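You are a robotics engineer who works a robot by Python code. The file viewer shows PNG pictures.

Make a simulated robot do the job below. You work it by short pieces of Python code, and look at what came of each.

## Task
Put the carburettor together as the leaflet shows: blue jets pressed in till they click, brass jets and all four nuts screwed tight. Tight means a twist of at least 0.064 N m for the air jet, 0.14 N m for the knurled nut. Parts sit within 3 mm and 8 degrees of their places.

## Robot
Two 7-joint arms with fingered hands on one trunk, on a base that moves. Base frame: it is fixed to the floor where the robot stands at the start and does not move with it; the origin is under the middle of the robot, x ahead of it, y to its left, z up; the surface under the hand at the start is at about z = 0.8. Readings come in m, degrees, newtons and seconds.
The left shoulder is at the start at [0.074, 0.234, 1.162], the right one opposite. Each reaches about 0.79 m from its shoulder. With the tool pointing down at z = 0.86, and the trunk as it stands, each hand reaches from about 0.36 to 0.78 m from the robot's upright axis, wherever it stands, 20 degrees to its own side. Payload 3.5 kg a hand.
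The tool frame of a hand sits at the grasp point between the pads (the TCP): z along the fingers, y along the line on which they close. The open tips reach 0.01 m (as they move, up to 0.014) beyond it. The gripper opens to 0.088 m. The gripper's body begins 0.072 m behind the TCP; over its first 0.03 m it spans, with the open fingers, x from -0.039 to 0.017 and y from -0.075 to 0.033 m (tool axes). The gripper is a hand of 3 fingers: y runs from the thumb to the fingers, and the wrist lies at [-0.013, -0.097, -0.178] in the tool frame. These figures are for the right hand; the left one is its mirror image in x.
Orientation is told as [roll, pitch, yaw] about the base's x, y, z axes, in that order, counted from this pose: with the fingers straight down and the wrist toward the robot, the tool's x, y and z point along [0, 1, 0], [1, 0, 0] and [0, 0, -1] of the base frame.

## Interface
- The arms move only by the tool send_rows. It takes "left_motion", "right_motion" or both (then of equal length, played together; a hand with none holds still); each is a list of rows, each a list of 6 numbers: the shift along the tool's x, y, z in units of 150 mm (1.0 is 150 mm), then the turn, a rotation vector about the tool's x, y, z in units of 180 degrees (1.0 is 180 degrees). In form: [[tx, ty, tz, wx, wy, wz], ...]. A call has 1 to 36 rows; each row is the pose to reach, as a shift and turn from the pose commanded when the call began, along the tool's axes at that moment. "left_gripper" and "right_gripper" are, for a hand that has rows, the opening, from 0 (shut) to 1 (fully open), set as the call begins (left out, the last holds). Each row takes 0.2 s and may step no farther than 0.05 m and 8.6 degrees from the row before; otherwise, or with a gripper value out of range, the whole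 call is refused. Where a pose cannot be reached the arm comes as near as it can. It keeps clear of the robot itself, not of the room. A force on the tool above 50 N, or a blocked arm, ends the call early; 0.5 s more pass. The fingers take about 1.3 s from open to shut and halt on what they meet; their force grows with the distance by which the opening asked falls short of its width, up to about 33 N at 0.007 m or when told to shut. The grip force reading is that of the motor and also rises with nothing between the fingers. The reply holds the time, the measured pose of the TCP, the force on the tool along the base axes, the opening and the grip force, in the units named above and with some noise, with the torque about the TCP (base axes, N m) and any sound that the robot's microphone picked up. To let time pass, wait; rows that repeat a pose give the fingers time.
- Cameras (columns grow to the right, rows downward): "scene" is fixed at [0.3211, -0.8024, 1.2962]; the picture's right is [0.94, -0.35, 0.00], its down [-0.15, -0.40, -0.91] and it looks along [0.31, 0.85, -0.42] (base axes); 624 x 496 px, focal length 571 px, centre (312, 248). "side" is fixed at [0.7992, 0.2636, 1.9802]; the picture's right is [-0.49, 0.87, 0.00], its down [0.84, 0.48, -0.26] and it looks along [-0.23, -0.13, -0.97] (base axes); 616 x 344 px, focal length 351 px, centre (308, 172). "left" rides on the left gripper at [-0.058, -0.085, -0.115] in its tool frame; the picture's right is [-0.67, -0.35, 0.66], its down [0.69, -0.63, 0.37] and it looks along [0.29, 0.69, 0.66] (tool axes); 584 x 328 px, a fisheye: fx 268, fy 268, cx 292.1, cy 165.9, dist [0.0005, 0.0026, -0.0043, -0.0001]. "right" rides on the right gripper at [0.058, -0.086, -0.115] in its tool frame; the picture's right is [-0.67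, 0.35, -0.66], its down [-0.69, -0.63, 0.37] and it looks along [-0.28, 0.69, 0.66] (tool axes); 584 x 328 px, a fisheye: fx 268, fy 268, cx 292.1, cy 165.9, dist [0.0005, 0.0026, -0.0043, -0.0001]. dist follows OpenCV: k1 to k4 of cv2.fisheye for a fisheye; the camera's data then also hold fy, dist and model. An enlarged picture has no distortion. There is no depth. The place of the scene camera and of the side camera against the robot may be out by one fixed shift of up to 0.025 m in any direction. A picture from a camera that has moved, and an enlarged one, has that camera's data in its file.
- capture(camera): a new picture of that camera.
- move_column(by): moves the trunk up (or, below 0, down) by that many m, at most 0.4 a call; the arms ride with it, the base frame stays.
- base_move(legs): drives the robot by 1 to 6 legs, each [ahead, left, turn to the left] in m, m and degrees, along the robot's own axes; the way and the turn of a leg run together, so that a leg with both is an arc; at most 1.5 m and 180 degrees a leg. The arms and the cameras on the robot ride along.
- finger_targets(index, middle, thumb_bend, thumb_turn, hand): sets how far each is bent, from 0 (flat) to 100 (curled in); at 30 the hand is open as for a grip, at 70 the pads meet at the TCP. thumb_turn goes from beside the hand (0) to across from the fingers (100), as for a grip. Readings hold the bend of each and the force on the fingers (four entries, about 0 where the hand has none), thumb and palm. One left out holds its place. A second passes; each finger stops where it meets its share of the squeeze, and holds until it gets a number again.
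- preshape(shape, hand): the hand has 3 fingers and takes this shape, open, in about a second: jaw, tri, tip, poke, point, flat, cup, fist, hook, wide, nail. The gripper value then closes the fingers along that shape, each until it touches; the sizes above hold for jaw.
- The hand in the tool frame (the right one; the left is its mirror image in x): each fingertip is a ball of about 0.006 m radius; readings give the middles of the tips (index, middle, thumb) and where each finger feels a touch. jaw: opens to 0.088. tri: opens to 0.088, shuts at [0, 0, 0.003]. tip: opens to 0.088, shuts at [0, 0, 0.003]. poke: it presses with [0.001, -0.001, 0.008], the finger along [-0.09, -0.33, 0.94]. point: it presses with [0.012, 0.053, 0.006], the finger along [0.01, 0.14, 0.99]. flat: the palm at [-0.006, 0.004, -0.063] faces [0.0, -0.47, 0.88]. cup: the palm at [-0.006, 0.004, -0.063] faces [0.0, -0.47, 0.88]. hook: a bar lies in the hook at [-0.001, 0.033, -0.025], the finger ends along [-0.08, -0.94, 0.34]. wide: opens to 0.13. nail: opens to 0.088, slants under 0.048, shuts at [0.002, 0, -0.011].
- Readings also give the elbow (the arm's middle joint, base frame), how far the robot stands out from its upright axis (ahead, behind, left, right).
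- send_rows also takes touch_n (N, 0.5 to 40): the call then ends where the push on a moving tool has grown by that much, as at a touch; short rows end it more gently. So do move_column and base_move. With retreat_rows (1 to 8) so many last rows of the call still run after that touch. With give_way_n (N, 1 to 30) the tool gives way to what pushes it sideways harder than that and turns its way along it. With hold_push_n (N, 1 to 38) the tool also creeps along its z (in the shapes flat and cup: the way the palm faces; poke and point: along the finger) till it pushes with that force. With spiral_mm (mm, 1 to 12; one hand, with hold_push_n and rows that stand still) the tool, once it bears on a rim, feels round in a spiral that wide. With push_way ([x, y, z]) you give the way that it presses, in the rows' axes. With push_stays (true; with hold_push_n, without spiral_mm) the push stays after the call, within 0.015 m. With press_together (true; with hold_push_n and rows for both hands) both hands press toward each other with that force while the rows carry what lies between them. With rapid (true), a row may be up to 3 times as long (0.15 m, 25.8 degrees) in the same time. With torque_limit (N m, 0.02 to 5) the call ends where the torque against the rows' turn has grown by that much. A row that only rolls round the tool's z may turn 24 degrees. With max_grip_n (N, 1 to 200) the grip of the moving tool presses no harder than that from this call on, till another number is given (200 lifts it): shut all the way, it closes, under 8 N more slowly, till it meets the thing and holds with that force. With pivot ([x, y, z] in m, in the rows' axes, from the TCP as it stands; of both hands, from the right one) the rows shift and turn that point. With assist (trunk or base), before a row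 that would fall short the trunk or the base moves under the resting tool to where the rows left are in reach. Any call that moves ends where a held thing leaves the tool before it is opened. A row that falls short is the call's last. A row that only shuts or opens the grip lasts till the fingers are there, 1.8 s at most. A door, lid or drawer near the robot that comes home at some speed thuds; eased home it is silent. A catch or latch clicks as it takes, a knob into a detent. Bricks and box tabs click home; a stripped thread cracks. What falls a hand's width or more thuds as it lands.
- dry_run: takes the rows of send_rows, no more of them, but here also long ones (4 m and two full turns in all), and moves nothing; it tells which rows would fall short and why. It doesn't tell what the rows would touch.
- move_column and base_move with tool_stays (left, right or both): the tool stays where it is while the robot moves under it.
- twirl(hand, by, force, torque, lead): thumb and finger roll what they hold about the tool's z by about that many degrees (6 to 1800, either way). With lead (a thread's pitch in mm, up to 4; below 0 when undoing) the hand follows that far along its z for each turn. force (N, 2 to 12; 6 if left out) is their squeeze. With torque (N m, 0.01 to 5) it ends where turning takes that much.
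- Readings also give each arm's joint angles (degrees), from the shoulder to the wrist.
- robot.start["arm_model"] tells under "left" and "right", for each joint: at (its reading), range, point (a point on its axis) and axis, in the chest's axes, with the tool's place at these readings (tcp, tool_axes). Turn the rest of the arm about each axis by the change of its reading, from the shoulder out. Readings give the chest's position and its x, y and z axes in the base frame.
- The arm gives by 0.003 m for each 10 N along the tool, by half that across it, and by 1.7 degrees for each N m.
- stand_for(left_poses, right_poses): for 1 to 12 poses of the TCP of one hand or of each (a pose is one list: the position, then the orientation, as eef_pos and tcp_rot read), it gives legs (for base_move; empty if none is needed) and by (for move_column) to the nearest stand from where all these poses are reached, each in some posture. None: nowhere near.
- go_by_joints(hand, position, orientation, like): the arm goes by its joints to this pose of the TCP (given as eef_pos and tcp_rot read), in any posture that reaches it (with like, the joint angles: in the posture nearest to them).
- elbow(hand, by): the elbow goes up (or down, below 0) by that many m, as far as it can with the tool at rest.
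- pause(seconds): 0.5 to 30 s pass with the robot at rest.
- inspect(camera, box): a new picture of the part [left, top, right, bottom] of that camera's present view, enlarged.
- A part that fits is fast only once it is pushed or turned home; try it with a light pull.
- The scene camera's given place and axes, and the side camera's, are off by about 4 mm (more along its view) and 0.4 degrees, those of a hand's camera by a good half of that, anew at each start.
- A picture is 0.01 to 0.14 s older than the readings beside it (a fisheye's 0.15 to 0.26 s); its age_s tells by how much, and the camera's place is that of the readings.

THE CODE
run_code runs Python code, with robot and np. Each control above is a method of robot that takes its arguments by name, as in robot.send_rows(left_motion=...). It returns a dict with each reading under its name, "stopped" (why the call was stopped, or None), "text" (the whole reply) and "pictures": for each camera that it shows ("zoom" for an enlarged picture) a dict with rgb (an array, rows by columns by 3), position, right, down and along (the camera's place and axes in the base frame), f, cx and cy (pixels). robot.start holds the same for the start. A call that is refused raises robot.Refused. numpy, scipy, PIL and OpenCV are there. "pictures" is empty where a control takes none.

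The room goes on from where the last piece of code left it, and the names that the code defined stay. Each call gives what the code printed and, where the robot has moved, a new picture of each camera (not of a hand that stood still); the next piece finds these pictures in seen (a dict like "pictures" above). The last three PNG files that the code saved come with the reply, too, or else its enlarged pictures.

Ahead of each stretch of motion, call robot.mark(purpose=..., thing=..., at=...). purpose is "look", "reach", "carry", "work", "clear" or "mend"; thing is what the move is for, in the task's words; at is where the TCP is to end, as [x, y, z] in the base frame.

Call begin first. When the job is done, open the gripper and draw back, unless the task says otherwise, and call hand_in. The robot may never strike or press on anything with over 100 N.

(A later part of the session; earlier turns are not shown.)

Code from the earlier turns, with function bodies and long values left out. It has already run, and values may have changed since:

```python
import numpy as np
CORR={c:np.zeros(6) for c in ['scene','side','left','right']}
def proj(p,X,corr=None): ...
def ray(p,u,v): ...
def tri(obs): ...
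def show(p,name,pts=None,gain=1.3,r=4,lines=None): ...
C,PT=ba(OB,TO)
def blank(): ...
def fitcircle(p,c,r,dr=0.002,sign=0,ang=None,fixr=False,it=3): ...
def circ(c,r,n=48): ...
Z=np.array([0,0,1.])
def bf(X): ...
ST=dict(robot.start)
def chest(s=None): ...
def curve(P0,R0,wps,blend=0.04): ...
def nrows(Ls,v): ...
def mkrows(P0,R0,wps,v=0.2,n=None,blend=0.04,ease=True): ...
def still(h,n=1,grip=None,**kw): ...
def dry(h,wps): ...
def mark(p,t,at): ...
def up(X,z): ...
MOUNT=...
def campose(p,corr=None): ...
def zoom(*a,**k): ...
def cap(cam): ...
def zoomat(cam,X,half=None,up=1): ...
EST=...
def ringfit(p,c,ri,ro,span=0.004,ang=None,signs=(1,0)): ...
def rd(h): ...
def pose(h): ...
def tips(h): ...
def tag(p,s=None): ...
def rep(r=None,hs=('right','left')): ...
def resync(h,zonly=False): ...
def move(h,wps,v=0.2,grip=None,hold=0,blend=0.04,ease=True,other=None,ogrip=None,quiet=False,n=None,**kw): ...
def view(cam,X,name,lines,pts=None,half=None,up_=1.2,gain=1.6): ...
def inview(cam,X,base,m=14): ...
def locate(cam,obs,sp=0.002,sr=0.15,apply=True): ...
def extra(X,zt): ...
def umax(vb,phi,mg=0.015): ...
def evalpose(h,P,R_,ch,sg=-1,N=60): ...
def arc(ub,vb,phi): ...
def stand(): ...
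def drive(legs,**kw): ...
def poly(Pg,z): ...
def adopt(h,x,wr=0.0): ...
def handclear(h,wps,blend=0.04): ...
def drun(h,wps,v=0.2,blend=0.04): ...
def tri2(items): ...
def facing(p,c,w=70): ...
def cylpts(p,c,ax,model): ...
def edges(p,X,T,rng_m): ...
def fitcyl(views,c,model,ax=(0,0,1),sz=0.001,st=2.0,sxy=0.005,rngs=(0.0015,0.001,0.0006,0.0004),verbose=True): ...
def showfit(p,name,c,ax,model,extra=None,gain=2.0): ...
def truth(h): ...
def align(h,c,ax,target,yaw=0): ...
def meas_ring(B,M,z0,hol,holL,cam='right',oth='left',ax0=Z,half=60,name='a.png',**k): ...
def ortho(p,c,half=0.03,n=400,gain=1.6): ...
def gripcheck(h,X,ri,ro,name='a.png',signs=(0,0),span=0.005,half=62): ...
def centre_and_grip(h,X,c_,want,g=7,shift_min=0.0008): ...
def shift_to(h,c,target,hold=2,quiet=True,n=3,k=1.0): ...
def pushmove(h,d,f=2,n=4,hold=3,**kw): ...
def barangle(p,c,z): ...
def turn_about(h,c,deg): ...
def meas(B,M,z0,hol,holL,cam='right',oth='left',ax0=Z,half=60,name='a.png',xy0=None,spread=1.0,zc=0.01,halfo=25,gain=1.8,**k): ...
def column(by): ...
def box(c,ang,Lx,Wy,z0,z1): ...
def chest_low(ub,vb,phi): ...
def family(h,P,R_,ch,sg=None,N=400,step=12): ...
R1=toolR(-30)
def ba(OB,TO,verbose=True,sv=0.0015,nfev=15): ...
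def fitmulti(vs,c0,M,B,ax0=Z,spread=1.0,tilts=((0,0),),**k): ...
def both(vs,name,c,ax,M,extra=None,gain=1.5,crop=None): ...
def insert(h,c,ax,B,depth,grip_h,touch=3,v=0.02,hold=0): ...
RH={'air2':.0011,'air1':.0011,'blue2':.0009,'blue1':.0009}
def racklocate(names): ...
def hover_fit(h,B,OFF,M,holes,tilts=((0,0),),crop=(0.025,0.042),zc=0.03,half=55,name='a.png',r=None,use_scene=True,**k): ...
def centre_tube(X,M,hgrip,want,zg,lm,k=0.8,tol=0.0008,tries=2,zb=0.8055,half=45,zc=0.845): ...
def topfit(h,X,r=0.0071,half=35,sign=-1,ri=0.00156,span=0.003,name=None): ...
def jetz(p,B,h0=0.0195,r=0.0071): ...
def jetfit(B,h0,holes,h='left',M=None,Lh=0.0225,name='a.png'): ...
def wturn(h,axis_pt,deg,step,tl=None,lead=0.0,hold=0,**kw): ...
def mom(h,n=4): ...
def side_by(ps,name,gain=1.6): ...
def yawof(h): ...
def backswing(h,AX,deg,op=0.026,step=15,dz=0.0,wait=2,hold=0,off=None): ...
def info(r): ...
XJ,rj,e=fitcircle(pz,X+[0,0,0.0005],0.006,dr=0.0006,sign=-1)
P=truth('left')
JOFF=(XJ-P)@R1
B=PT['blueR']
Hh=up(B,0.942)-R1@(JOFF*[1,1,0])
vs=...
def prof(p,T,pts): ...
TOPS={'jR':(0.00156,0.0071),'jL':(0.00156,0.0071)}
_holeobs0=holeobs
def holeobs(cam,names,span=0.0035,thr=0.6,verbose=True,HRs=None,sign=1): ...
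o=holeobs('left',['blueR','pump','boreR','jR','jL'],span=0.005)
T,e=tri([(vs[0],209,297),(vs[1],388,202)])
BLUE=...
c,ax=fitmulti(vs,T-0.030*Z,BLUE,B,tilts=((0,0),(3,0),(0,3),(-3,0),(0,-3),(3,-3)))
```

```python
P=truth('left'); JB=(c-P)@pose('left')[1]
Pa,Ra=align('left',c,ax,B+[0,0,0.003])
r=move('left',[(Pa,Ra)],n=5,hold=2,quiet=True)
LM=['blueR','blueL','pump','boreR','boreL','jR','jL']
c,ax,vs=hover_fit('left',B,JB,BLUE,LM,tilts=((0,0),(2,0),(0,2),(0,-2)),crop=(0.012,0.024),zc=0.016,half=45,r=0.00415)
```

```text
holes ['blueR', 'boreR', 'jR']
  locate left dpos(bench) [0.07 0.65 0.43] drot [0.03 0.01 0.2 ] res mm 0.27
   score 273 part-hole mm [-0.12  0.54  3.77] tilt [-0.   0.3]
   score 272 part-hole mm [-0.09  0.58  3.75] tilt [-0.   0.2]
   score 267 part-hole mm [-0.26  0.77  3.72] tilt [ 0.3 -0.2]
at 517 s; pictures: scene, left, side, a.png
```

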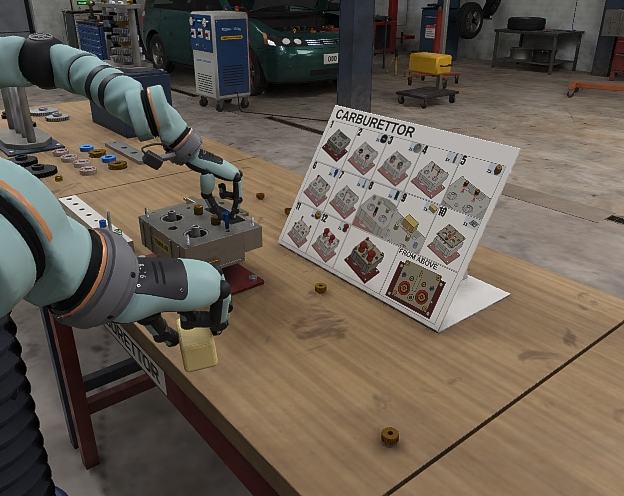

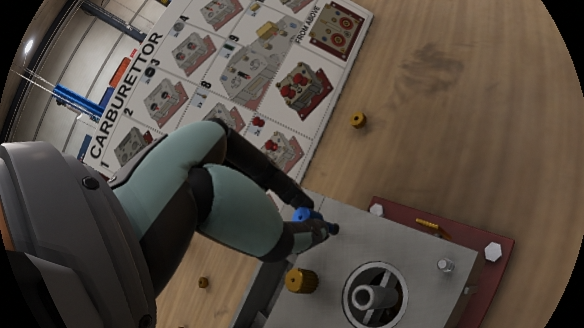

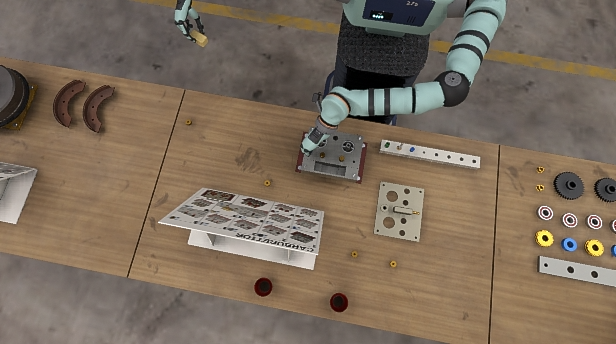

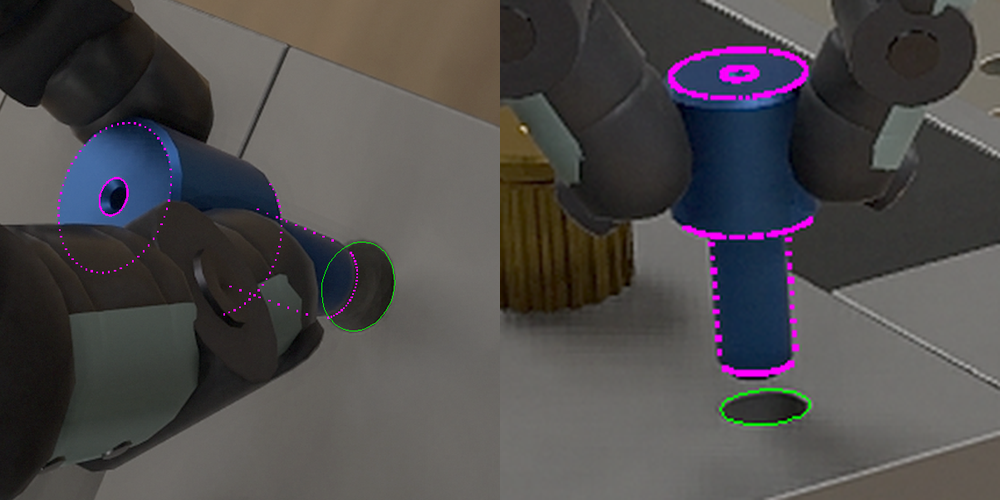

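```python
P=truth('left'); R_=pose('left')[1]; EST['left']=(P,R_); d=(B-c)*[0.8,0.8,0]; gap=c[2]-B[2]; zseat=P[2]-gap-0.0162
r=move('left',[(P+d+[0,0,-0.002],R_,0.001),(P+d+[0,0,-gap-0.0155],R_)],v=0.014,touch_n=3); info(r)
print('above seat mm',(ST['left_eef_pos'][2]-zseat)*1000)
p=view('scene',B+[0,0,0.012],'b.png',[circ(B,0.00415),circ(B+[0,0,0.0138],0.00626)],half=26)
```

```text
> left_touch: [[0.0004, 0.0064, 0.003], -, [-0.0009, -0.0077, 0.0026]]
  > right_touch: [[0.0003, 0.0121, 0.0026], -, [0.0001, -0.0158, 0.0034]]
  > stops so far: 1
L t=518.9 est [ 0.4955 -0.0826  0.9125] rd-est [ 0.8  0.8 -0.3] [-0.2 -0.3 -0.2] F [1.1, -0.1, 2.2] M [0.01, -0.03, -0.01] open 0.0086 gf 7.8 ff [7.2, 0.0, 0.0, 0.0, 6.8, 0.1] q [100   8 -86  72  72 -66  85] elz 1.15
{'stopped': None, 'time': 518.9}
above seat mm 0.39441768512060715
at 519 s; pictures: scene, left, side, b.png
```

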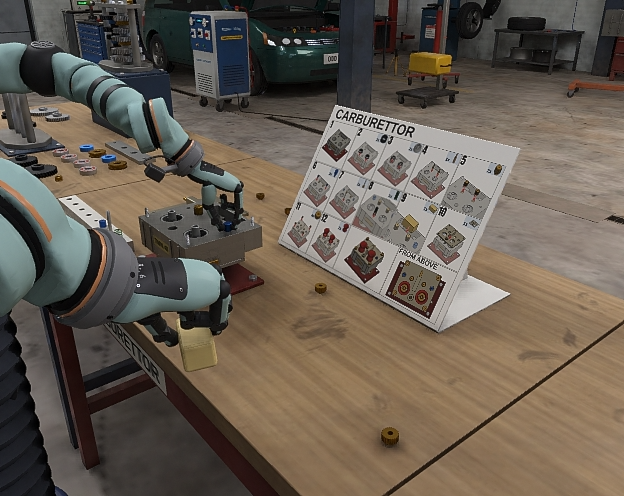

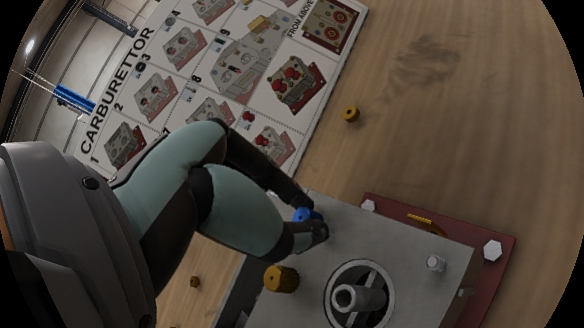

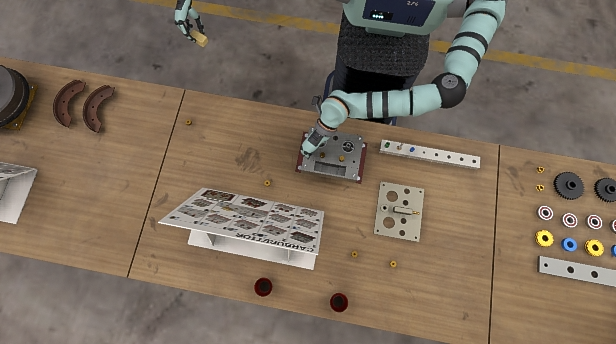

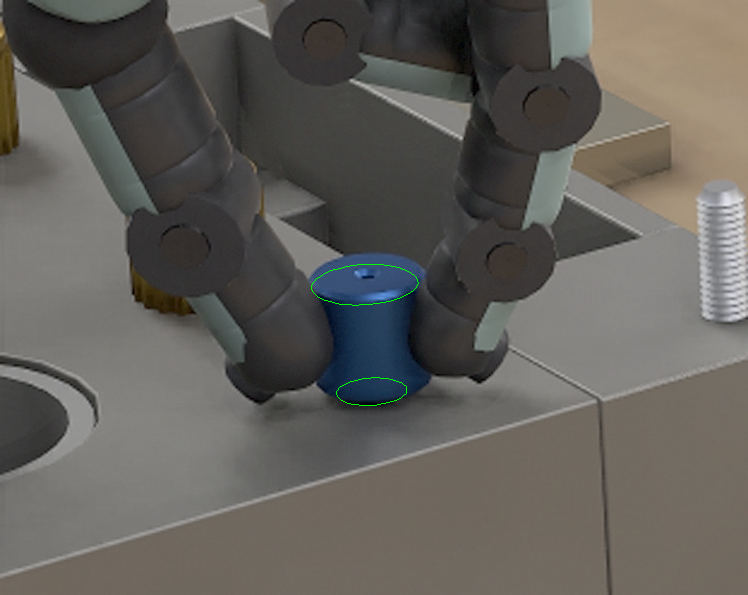

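```python
P,R_=pose('left')
mark('work','blue jet',P+[0,0,-0.002])
r=move('left',[(P+[0,0,-0.0045],R_)],n=7,grip=0,max_grip_n=12,touch_n=12); info(r)
p=view('scene',B+[0,0,0.012],'b.png',[circ(B,0.00415),circ(B+[0,0,0.0138],0.00626)],half=26)
```

```text
> left_touch: [[0.0002, 0.0062, 0.0029], -, [-0.0006, -0.0088, 0.0054]]
  > right_touch: [[-0.0007, 0.0123, 0.003], -, [0.0005, -0.0155, 0.0032]]
  > heard: snap
  > stops so far: 1
L t=520.5 est [ 0.4955 -0.0826  0.908 ] rd-est [-0.3 -0.5  2.1] [-0.3 -0.1 -0.2] F [1.8, -3.0, 9.2] M [-0.05, 0.08, 0.0] open 0.0083 gf 11.8 ff [13.8, 0.0, 0.1, 0.0, 17.3, 0.0] q [ 99   8 -86  72  72 -66  85] elz 1.15
{'stopped': None, 'time': 520.5, 'heard': 'snap'}
at 521 s; pictures: scene, side, b.png
```

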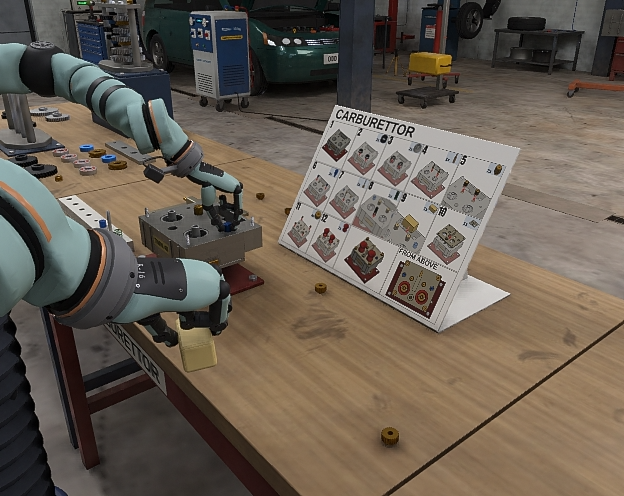

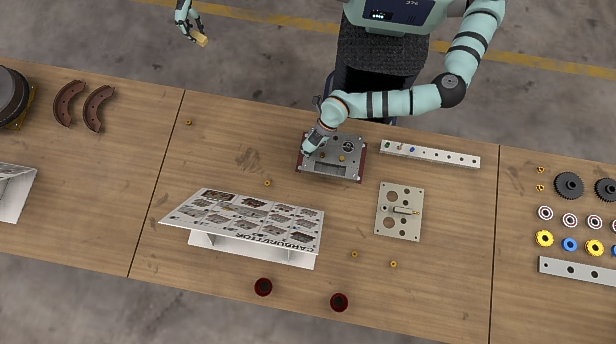

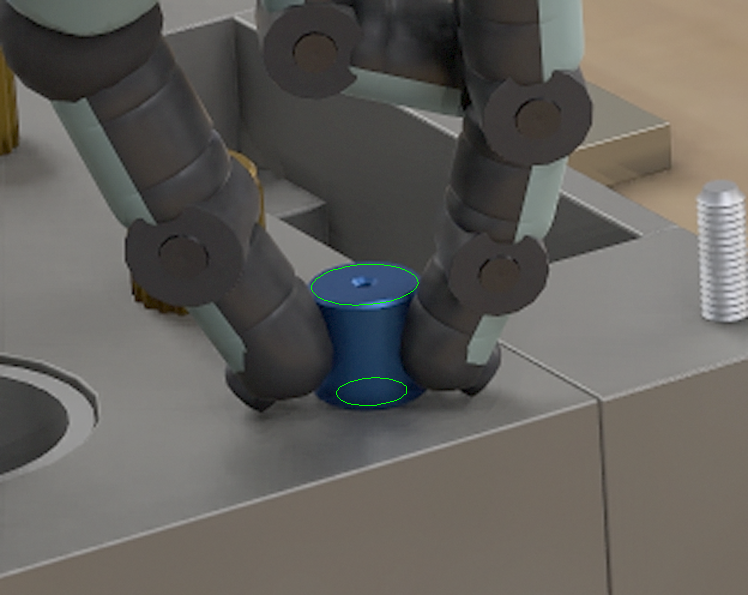

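```python
P,R_=pose('left')
r=move('left',[(P+[0,0,0.0045],R_)],n=3,hold=2); info(r)
p=view('scene',B+[0,0,0.012],'b.png',[circ(B,0.00415),circ(B+[0,0,0.0138],0.00626)],half=26)
```

```text
> left_mean force: [-1.37, -2.18, 0.12]
  > left_touch: [[-0.0003, 0.0049, 0.0033], -, [0.001, -0.0063, 0.0024]]
  > right_touch: [[0.0007, 0.012, 0.0028], -, [-0.0003, -0.0152, 0.0026]]
  > stops so far: 1
L t=521.6 est [ 0.4955 -0.0826  0.9125] rd-est [-0.2 -0.2 -0.1] [-0.1 -0.1 -0.3] F [-0.4, -3.3, 0.9] M [0.0, 0.02, 0.0] open 0.0078 gf 12.0 ff [11.0, 0.1, 0.0, 0.0, 11.5, 0.0] q [ 99   8 -86  72  72 -66  85] elz 1.15
{'stopped': None, 'time': 521.6}
at 522 s; pictures: scene, side, b.png
```

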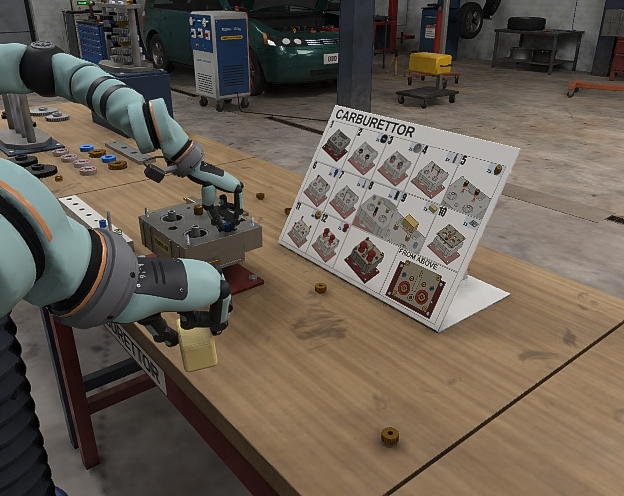

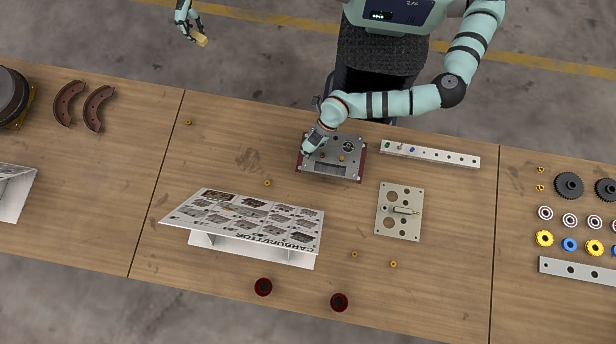

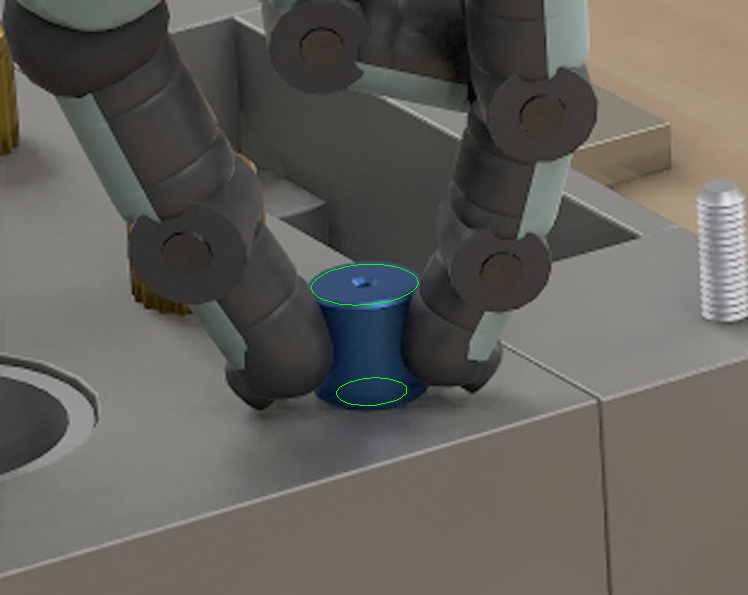

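```python
P,R_=pose('left')
r=move('left',[(P+[0,0,0.0016],R_)],n=2,hold=2); info(r)
p=view('scene',B+[0,0,0.012],'b.png',[circ(B,0.00415),circ(B+[0,0,0.0138],0.00626)],half=26)
```

```text
> left_mean force: [-1.86, -1.79, -2.45]
  > left_touch: [[0.0001, 0.0051, 0.0028], -, [0.0005, -0.0086, 0.0032]]
  > right_touch: [[0.0, 0.012, 0.0036], -, [0.0005, -0.0159, 0.0027]]
  > stops so far: 1
L t=522.5 est [ 0.4955 -0.0826  0.9141] rd-est [ 1.  -0.8 -3. ] [-0.1 -0.2 -0.3] F [-0.8, -2.0, -2.6] M [-0.02, -0.06, -0.04] open 0.0076 gf 12.0 ff [10.4, 0.1, 0.0, 0.1, 10.6, 0.0] q [ 99   8 -86  72  72 -66  85] elz 1.15
{'stopped': None, 'time': 522.5}
at 523 s; pictures: scene, side, b.png
```

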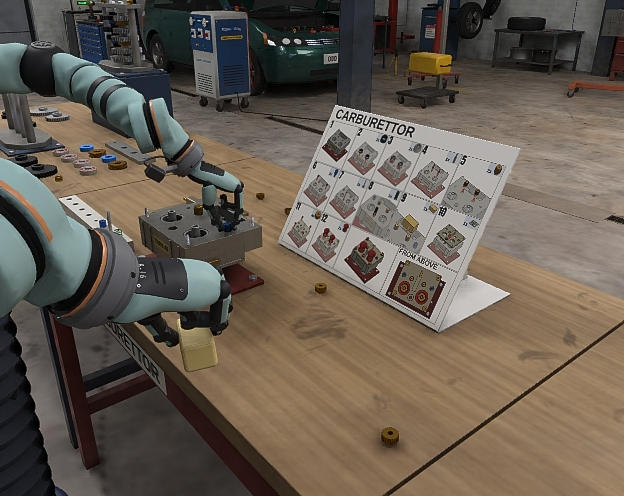

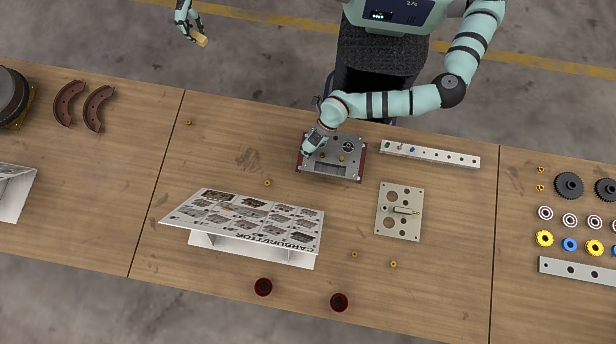

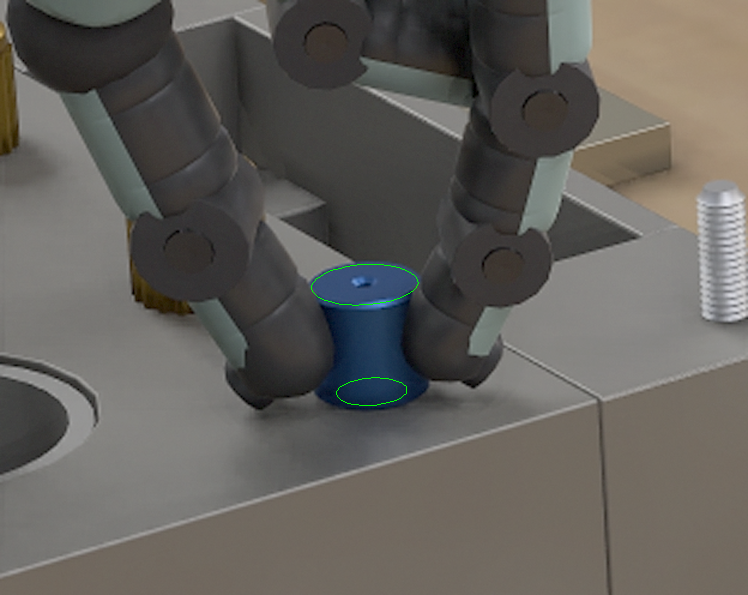

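```python
PT['bR']=PT['blueR']+[0,0,0.0138]; PT['bL']=PT['blueL']+[0,0,0.0138]; TOPS['bR']=(0.00156,0.00626); TOPS['bL']=(0.00156,0.00626)
mark('clear','blue jet',up(pose('left')[0],0.96))
r=still('left',1,grip=0.028)
P,R_=pose('left'); X=PT['blue1']+[0,0,0.0005]; H=up(X,0.856)-R1@np.array([0,-0.001,0])
wps=[(up(P,0.965),R_,0.03),(up(X,0.955),R1,0.04),(H,R1)]
mark('reach','blue jet',up(X,0.8368))
r=move('left',wps,v=0.25,hold=2)
x=racklocate(['blue1','rp']); P=truth('left'); print((X-P)@R1*1000)
pz=zoomat('left',X,half=28,up=1.2); XJ,rj,e=fitcircle(pz,X,0.00156,dr=0.0006,sign=0,fixr=True); print(bf(XJ),e)
Xh=up(PT['spring'],0.8263); p=zoomat('left',Xh,half=36,up=1.2); ch,rh,e=fitcircle(p,Xh,0.008,dr=0.002,sign=1); print('spring hole',bf(ch),rh,e); show(p,'b.png',lines=[circ(ch,rh)],gain=1.4)
pz=view('left',X,'a.png',[circ(XJ,0.00626)],half=55)
```

```text
> left_mean force: [-0.45, -0.6, -1.07]
  > right_touch: [[0.0007, 0.0118, 0.003], -, [-0.0001, -0.0159, 0.0024]]
  > stops so far: 1
L t=524.0 est [ 0.4955 -0.0826  0.9141] rd-est [ 2.   0.9 -1.6] [-0.1 -0.2 -0.4] F [-0.2, -0.1, 1.1] M [-0.01, -0.02, 0.0] open 0.0266 gf 0.0 ff [0.0, 0.0, 0.0, 0.0, 0.1, 0.1] q [100   8 -86  72  72 -66  85] elz 1.15
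  > left_mean force: [0.11, 0.28, 0.06]
  > right_touch: [[0.0002, 0.0114, 0.0032], -, [-0.0004, -0.0152, 0.0035]]
  > stops so far: 1
L t=527.4 est [0.3963 0.2545 0.856 ] rd-est [ 2.1  2.4 -0.3] [-0.  -0.1  0.1] F [-0.2, 0.0, 0.5] M [-0.01, -0.01, -0.02] open 0.0263 gf 0.1 ff [0.0, 0.1, 0.0, 0.0, 0.0, 0.0] q [ 76  70 -90 130  50 -56  84] elz 1.15
    blue1 score 0.92 d [-2.6  0. ] res 0.13
    rp score 0.86 d [-3.07 -0.1 ] res 0.03
  locate left dpos(bench) [ 3.1   0.05 -0.43] drot [-0.04 -0.03 -0.06] res mm 0.15
[-1.5977 -3.6621 15.6386]
[0.3958 0.255  0.8399] 2.261952320155064e-05
spring hole [0.3955 0.1698 0.8263] 0.007895281217952195 3.6996113910140946e-05
at 527 s; pictures: scene, left, side, b.png, a.png
```

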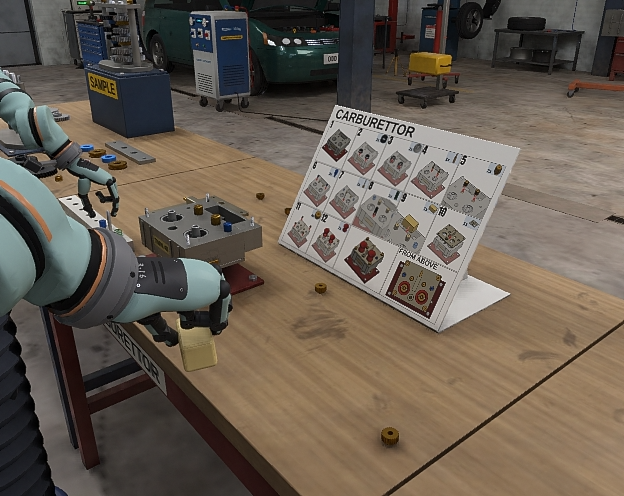

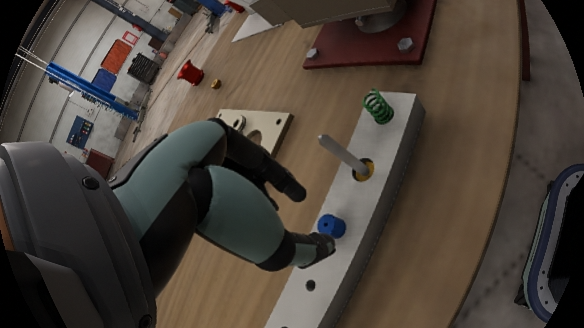

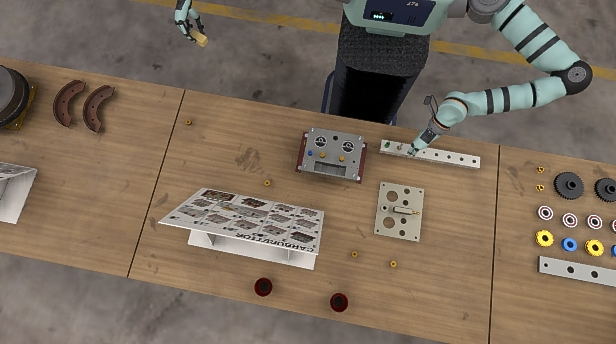

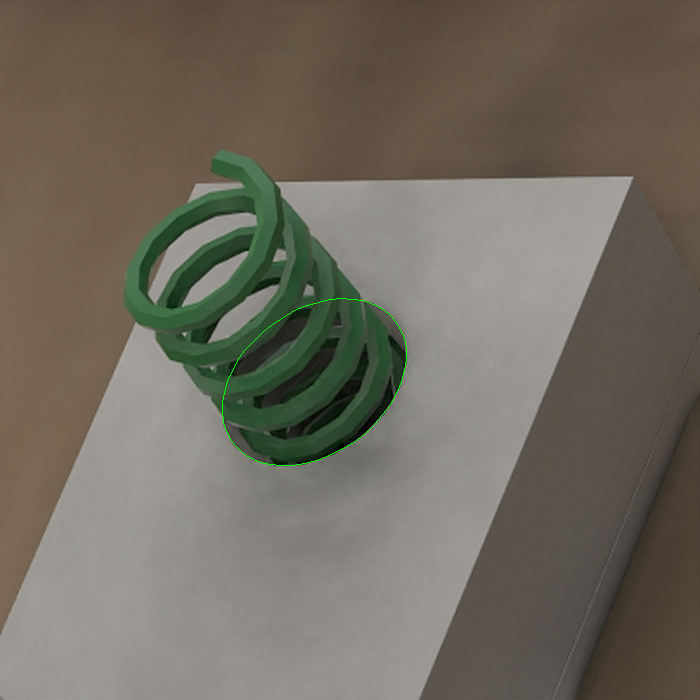

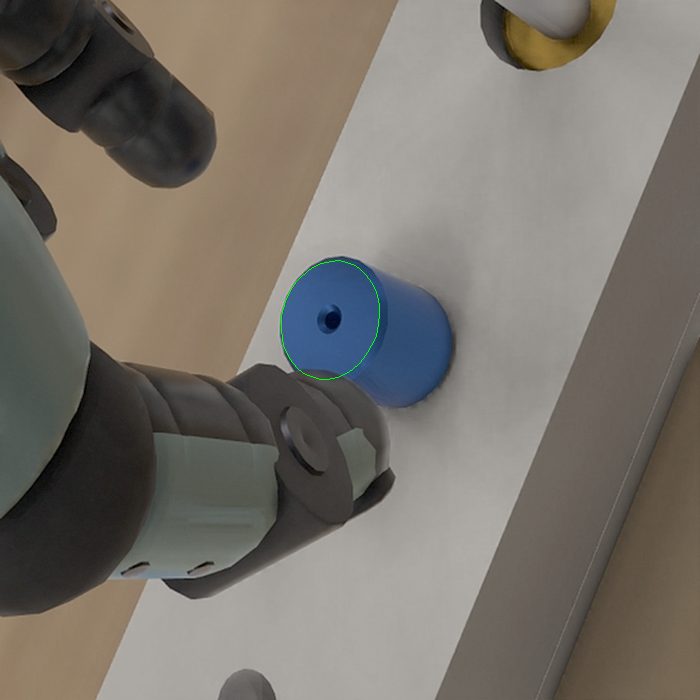

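```python
PT['rs']=ch; RH['rs']=rh
Xh=up(PT['blue2'],0.8263); p=zoomat('left',Xh,half=26,up=1.2); ch2,rh2,e=fitcircle(p,Xh,0.0043,dr=0.0015,sign=1); print('blue2 hole',bf(ch2),rh2,e)
PT['rb2']=ch2; RH['rb2']=rh2
P=truth('left'); EST['left']=(P,R1)
G=up(XJ,0.8372)-R1@np.array([0,-0.0012,0])
r=move('left',[(up(P+(G-P)*0.8,0.851),R1,0.002),(up(P+(G-P)*0.8,G[2]),R1)],n=6,hold=2)
x=racklocate(['blue1','rp','rs','rb2']); P=truth('left'); print((XJ-P)@R1*1000, ST['left_fingertips']); blank()
```

```text
blue2 hole [0.3956 0.2975 0.8263] 0.004145965943027952 1.4475427019487817e-05
  > left_mean force: [0.31, 0.1, -0.23]
  > right_touch: [[0.0005, 0.0118, 0.0031], -, [0.0007, -0.0169, 0.0028]]
  > stops so far: 1
L t=529.1 est [0.3974 0.2544 0.8372] rd-est [-1.6  0.5 -0.9] [-0.  -0.1  0.1] F [0.2, 0.3, -0.3] M [0.04, -0.03, 0.03] open 0.0263 gf 0.1 ff [0.1, 0.0, 0.0, 0.0, 0.0, 0.0] q [ 73  69 -90 129  46 -56  85] elz 1.13
    blue1 score 0.86 d [1.56 0.68] res 0.1
    rp score 0.87 d [1.06 0.53] res 0.03
    rs score 0.71 d [1.04 0.37] res 0.05
    rb2 score 1.0 d [1.33 0.89] res 0.02
  locate left dpos(bench) [-0.79 -0.63 -0.59] drot [-0.04 -0.04 -0.06] res mm 0.17
[ 0.6588 -1.2677 -3.3196] [[-0.0005, 0.02, 0.0041], [0.0066, -0.0033, -0.04], [-0.0006, -0.021, 0.0031]]
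at 529 s; pictures: scene, left, side, z.png
```

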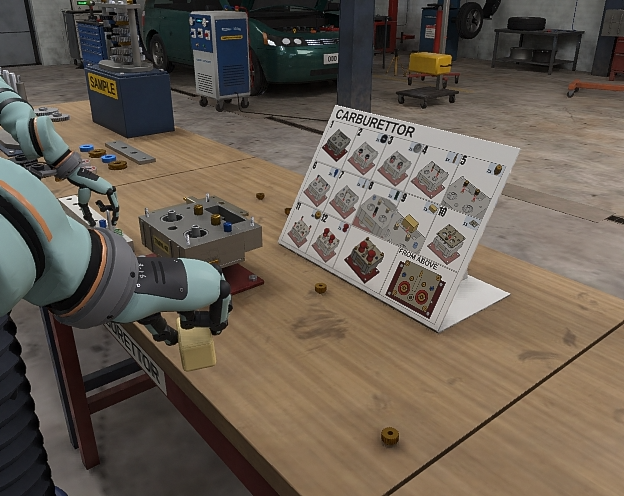

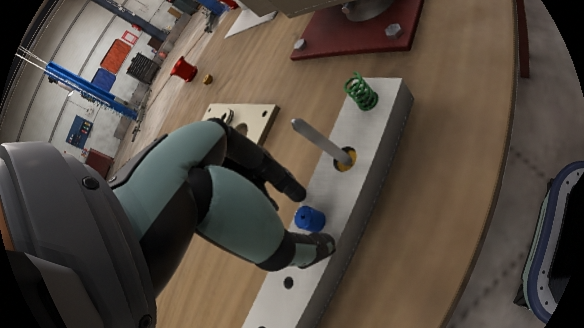

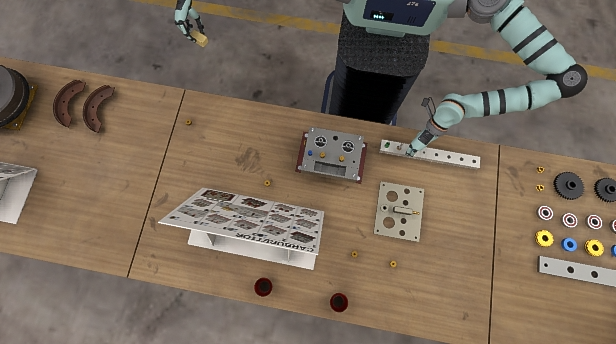

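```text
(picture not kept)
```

```python
P=truth('left'); EST['left']=(P,R1)
r=move('left',[(P+R1@np.array([0.0006,0,0]),R1)],n=1,grip=0,hold=6,max_grip_n=8)
x=racklocate(['rp','rs','rb2']); P=truth('left'); EST['left']=(P,R1); JOFF=(XJ-P)@R1; print(JOFF*1000,ST['left_fingertips'])
B=PT['blueL']; Hh=up(B,0.94)-R1@(JOFF*[1,1,0])
if ST['left_opening']>0.002 and ST['left_gripper_force']>6:
    mark('carry','blue jet',up(Hh,0.912))
    r=move('left',[(up(P,0.86),R1)],v=0.04,quiet=True)
    print(ST['left_opening'],ST['left_finger forces'],r['stopped'])
    if ST['left_finger forces'][0]>4 and not r['stopped']:
        wps=[(up(P,0.955),R1,0.04),(up(Hh,0.968),R1,0.02),(Hh,R1)]
        r=move('left',wps,v=0.2,hold=2)
        JB=JOFF+[0,0,0.030]; LM=['bR','blueL','pump','boreR','boreL','jR','jL']
        c,ax,vs=hover_fit('left',B,JB,BLUE,LM,tilts=((0,0),(3,0),(0,3),(0,-3),(-3,0)),crop=(0.012,0.024),zc=0.022,half=45,r=0.00415,spread=1.3)
```

```text
> left_mean force: [0.07, -0.34, 0.13]
  > left_touch: [[0.0001, 0.0056, 0.0045], -, [0.0007, -0.0096, 0.0037]]
  > right_touch: [[0.0007, 0.0117, 0.0036], -, [0.0006, -0.0156, 0.0036]]
  > stops so far: 1
L t=531.5 est [0.3969 0.2543 0.8366] rd-est [-0.3  1.2 -2.5] [-0.  -0.1  0.1] F [0.4, -0.5, -0.4] M [-0.02, 0.0, -0.03] open 0.0066 gf 3.4 ff [4.3, 0.0, 0.0, 0.0, 4.3, 0.0] q [ 73  69 -90 129  46 -56  84] elz 1.13
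    rp score 0.86 d [-0.53  0.05] res 0.04
    rs score 0.69 d [-0.49  0.01] res 0.05
    rb2 score 1.0 d [-0.29  0.12] res 0.02
  locate left dpos(bench) [ 0.49 -0.05 -0.11] drot [-0.02 -0.03 -0.04] res mm 0.06
[-0.1442 -1.7148 -3.4265] [[-0.0006, 0.0082, 0.0042], [0.0072, -0.0033, -0.0465], [0.0002, -0.0132, 0.0023]]
at 532 s; pictures: scene, left, side, 1512_zoom.png, 1514_zoom.png, 1516_zoom.png
```

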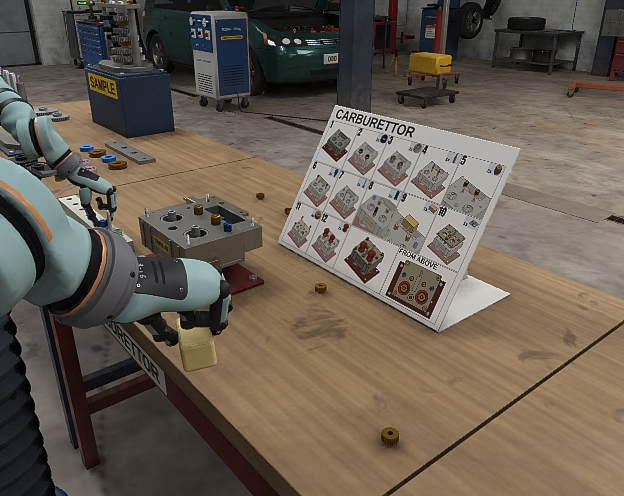

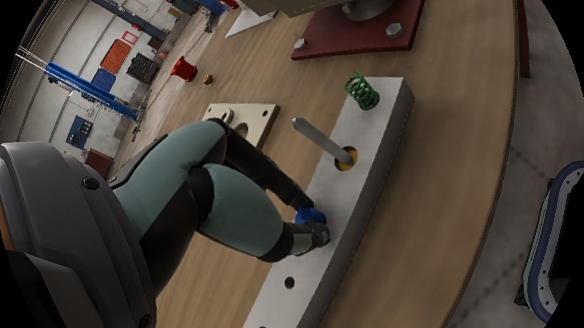

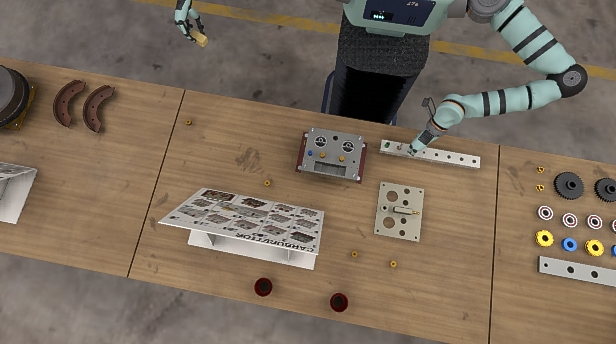

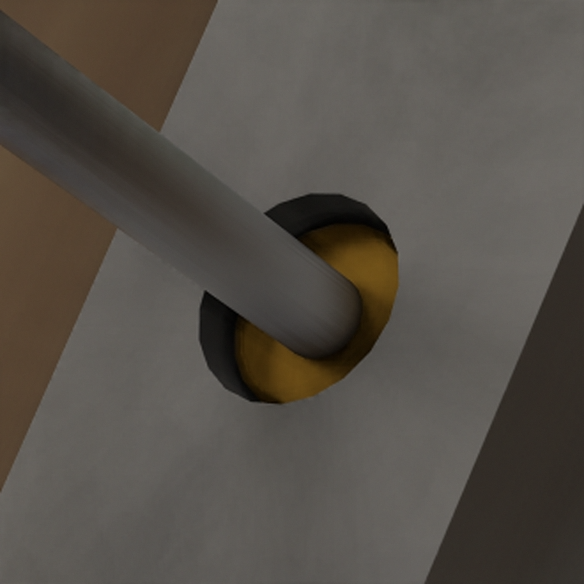

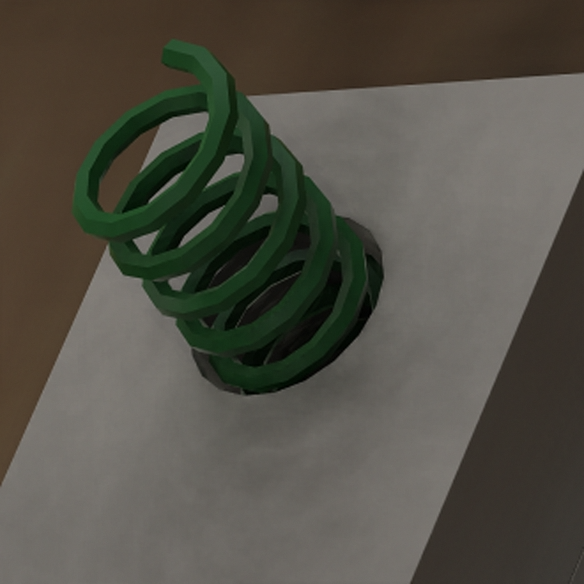

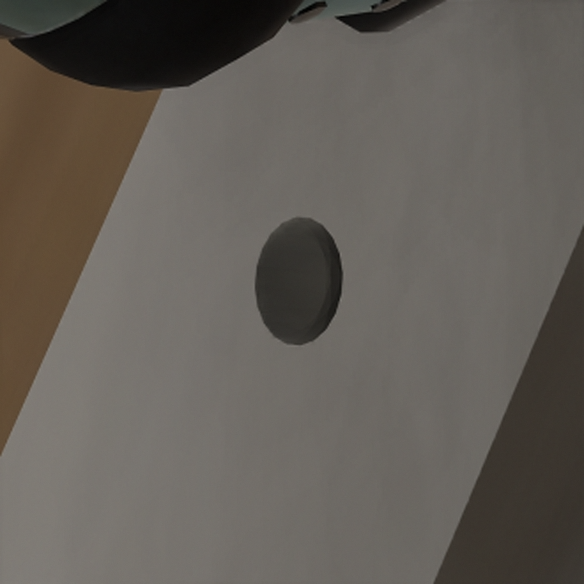

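```python
mark('carry','blue jet',up(Hh,0.912))
r=move('left',[(up(P,0.86),R1)],v=0.03,grip=0,max_grip_n=9)
if ST['left_finger forces'][0]>3 and not r['stopped']:
    wps=[(up(P,0.955),R1,0.04),(up(Hh,0.968),R1,0.02),(Hh,R1)]
    r=move('left',wps,v=0.2,hold=2)
    JB=JOFF+[0,0,0.030]; LM=['bR','blueL','pump','boreR','boreL','jR','jL']
    c,ax,vs=hover_fit('left',B,JB,BLUE,LM,tilts=((0,0),(3,0),(0,3),(0,-3),(-3,0)),crop=(0.012,0.024),zc=0.022,half=45,r=0.00415,spread=1.3)
```

```text
> left_touch: [[-0.0003, 0.0051, 0.0041], -, [0.0011, -0.0085, 0.0031]]
  > right_touch: [[-0.0004, 0.0126, 0.0023], -, [0.0011, -0.0156, 0.0034]]
  > stops so far: 1
L t=533.2 est [0.3974 0.2543 0.86  ] rd-est [-2.1  1.5  0. ] [-0.  -0.1  0.1] F [-0.1, -0.6, -0.2] M [0.02, -0.02, 0.02] open 0.0066 gf 3.5 ff [4.6, 0.0, 0.0, 0.0, 4.6, 0.1] q [ 76  71 -89 131  51 -57  84] elz 1.15
  > left_mean force: [-0.44, -0.17, -0.11]
  > left_touch: [[0.0005, 0.0059, 0.0037], -, [0.0011, -0.0075, 0.0031]]
  > right_touch: [[-0.0001, 0.0118, 0.0026], -, [-0.0005, -0.0166, 0.003]]
  > stops so far: 1
L t=536.0 est [0.498  0.0603 0.94  ] rd-est [-1.   1.4 -0.4] [ 0.1 -0.1 -0. ] F [-0.6, -0.2, -0.8] M [-0.03, 0.0, -0.01] open 0.0077 gf 3.6 ff [4.5, 0.0, 0.1, 0.1, 4.3, 0.1] q [ 98  36 -86  98  77 -67  83] elz 1.18
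   holes ['blueL', 'pump', 'boreR', 'boreL', 'bR', 'jR', 'jL']
  locate left dpos(bench) [-2.44  0.86  0.31] drot [ 0.07  0.09 -0.03] res mm 0.2
   score 277 part-hole mm [-1.76  2.42 12.07] tilt [ 1.2 -0.8]
   score 275 part-hole mm [-1.77  2.43 12.07] tilt [ 1.2 -0.8]
   score 271 part-hole mm [-1.81  2.42 12.12] tilt [ 1.2 -0.7]
at 536 s; pictures: scene, left, side, a.png
```

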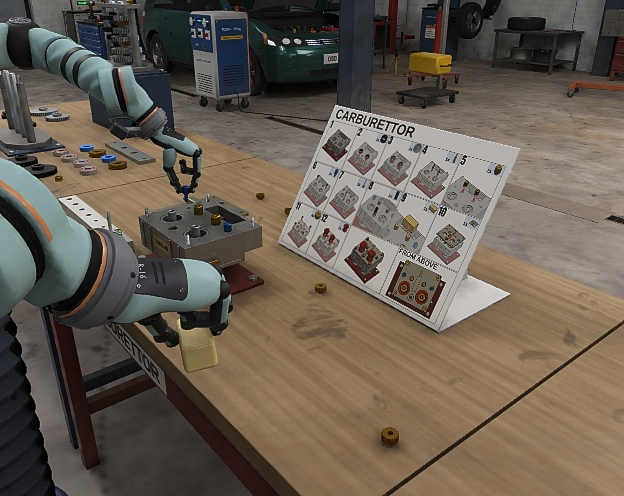

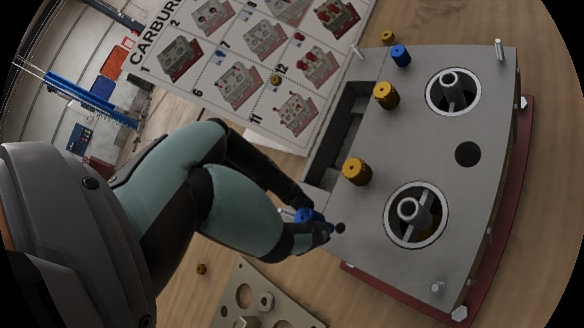

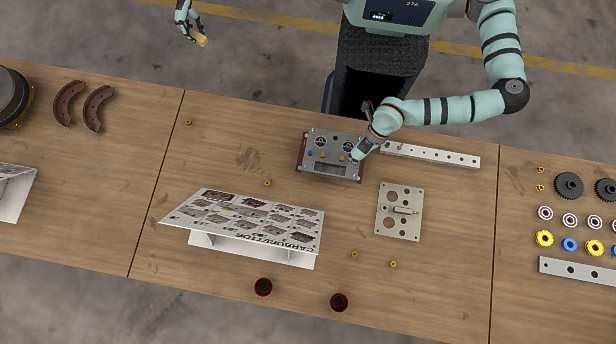

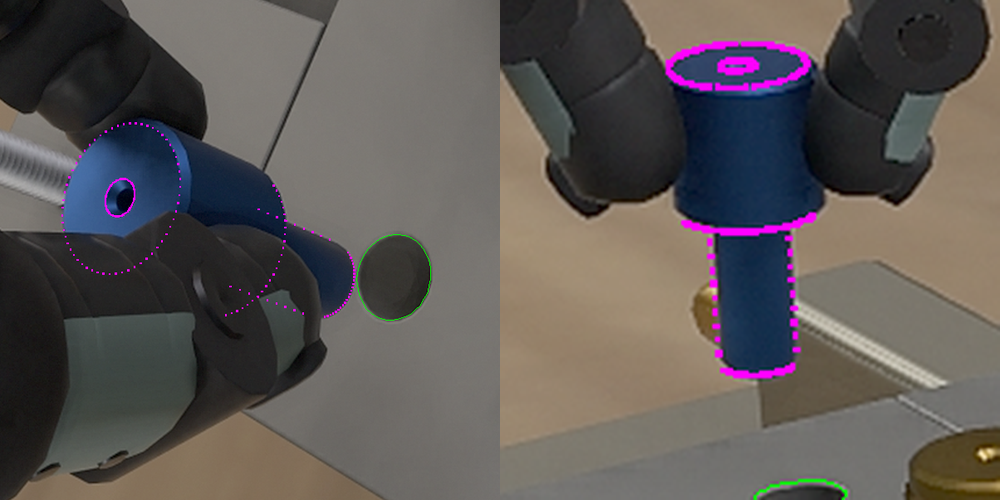

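```python
P=truth('left'); JB=(c-P)@pose('left')[1]
Pa,Ra=align('left',c,ax,B+[0,0,0.003]); Pa=P+(Pa-P)*[0.9,0.9,1]
r=move('left',[(Pa,Ra)],n=5,hold=2,quiet=True)
c,ax,vs=hover_fit('left',B,JB,BLUE,LM,tilts=((0,0),(2,0),(0,2),(0,-2)),crop=(0.012,0.024),zc=0.016,half=45,r=0.00415)
if np.linalg.norm((c-B)[:2])<0.001:
    P=truth('left'); R_=pose('left')[1]; EST['left']=(P,R_); d=(B-c)*[0.8,0.8,0]; gap=c[2]-B[2]; zseat=P[2]-gap-0.0162
    r=move('left',[(P+d+[0,0,-0.002],R_,0.001),(P+d+[0,0,-gap-0.0155],R_)],v=0.014,touch_n=3); info(r)
    print('above seat mm',(ST['left_eef_pos'][2]-zseat)*1000)
    p=view('scene',B+[0,0,0.012],'b.png',[circ(B,0.00415),circ(B+[0,0,0.0138],0.00626)],half=26)
```

```text
holes ['blueL', 'pump', 'boreR', 'boreL', 'bR', 'jR', 'jL']
  locate left dpos(bench) [ 0.75 -0.77  0.32] drot [ 0.15  0.05 -0.1 ] res mm 0.27
   score 292 part-hole mm [ 0.5  -0.46  3.13] tilt [ 0.8 -0.1]
   score 292 part-hole mm [ 0.51 -0.47  3.12] tilt [ 0.8 -0.1]
   score 292 part-hole mm [ 0.52 -0.47  3.12] tilt [ 0.8 -0.1]
  > left_touch: [[0.0002, 0.0052, 0.0041], -, [0.001, -0.0084, 0.0035]]
  > right_touch: [[0.0001, 0.012, 0.0038], -, [-0.0002, -0.0157, 0.003]]
  > stops so far: 1
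L t=539.7 est [0.497  0.0589 0.913 ] rd-est [-0.1 -0.2 -1.4] [-0.2  0.2 -0. ] F [-0.4, 1.0, 0.9] M [0.02, 0.03, -0.02] open 0.008 gf 4.1 ff [4.1, 0.1, 0.1, 0.1, 4.6, 0.0] q [ 95  34 -88  97  71 -64  84] elz 1.16
{'stopped': None, 'time': 539.7}
above seat mm -0.6796217341679123
at 540 s; pictures: scene, left, side, a.png, b.png
```

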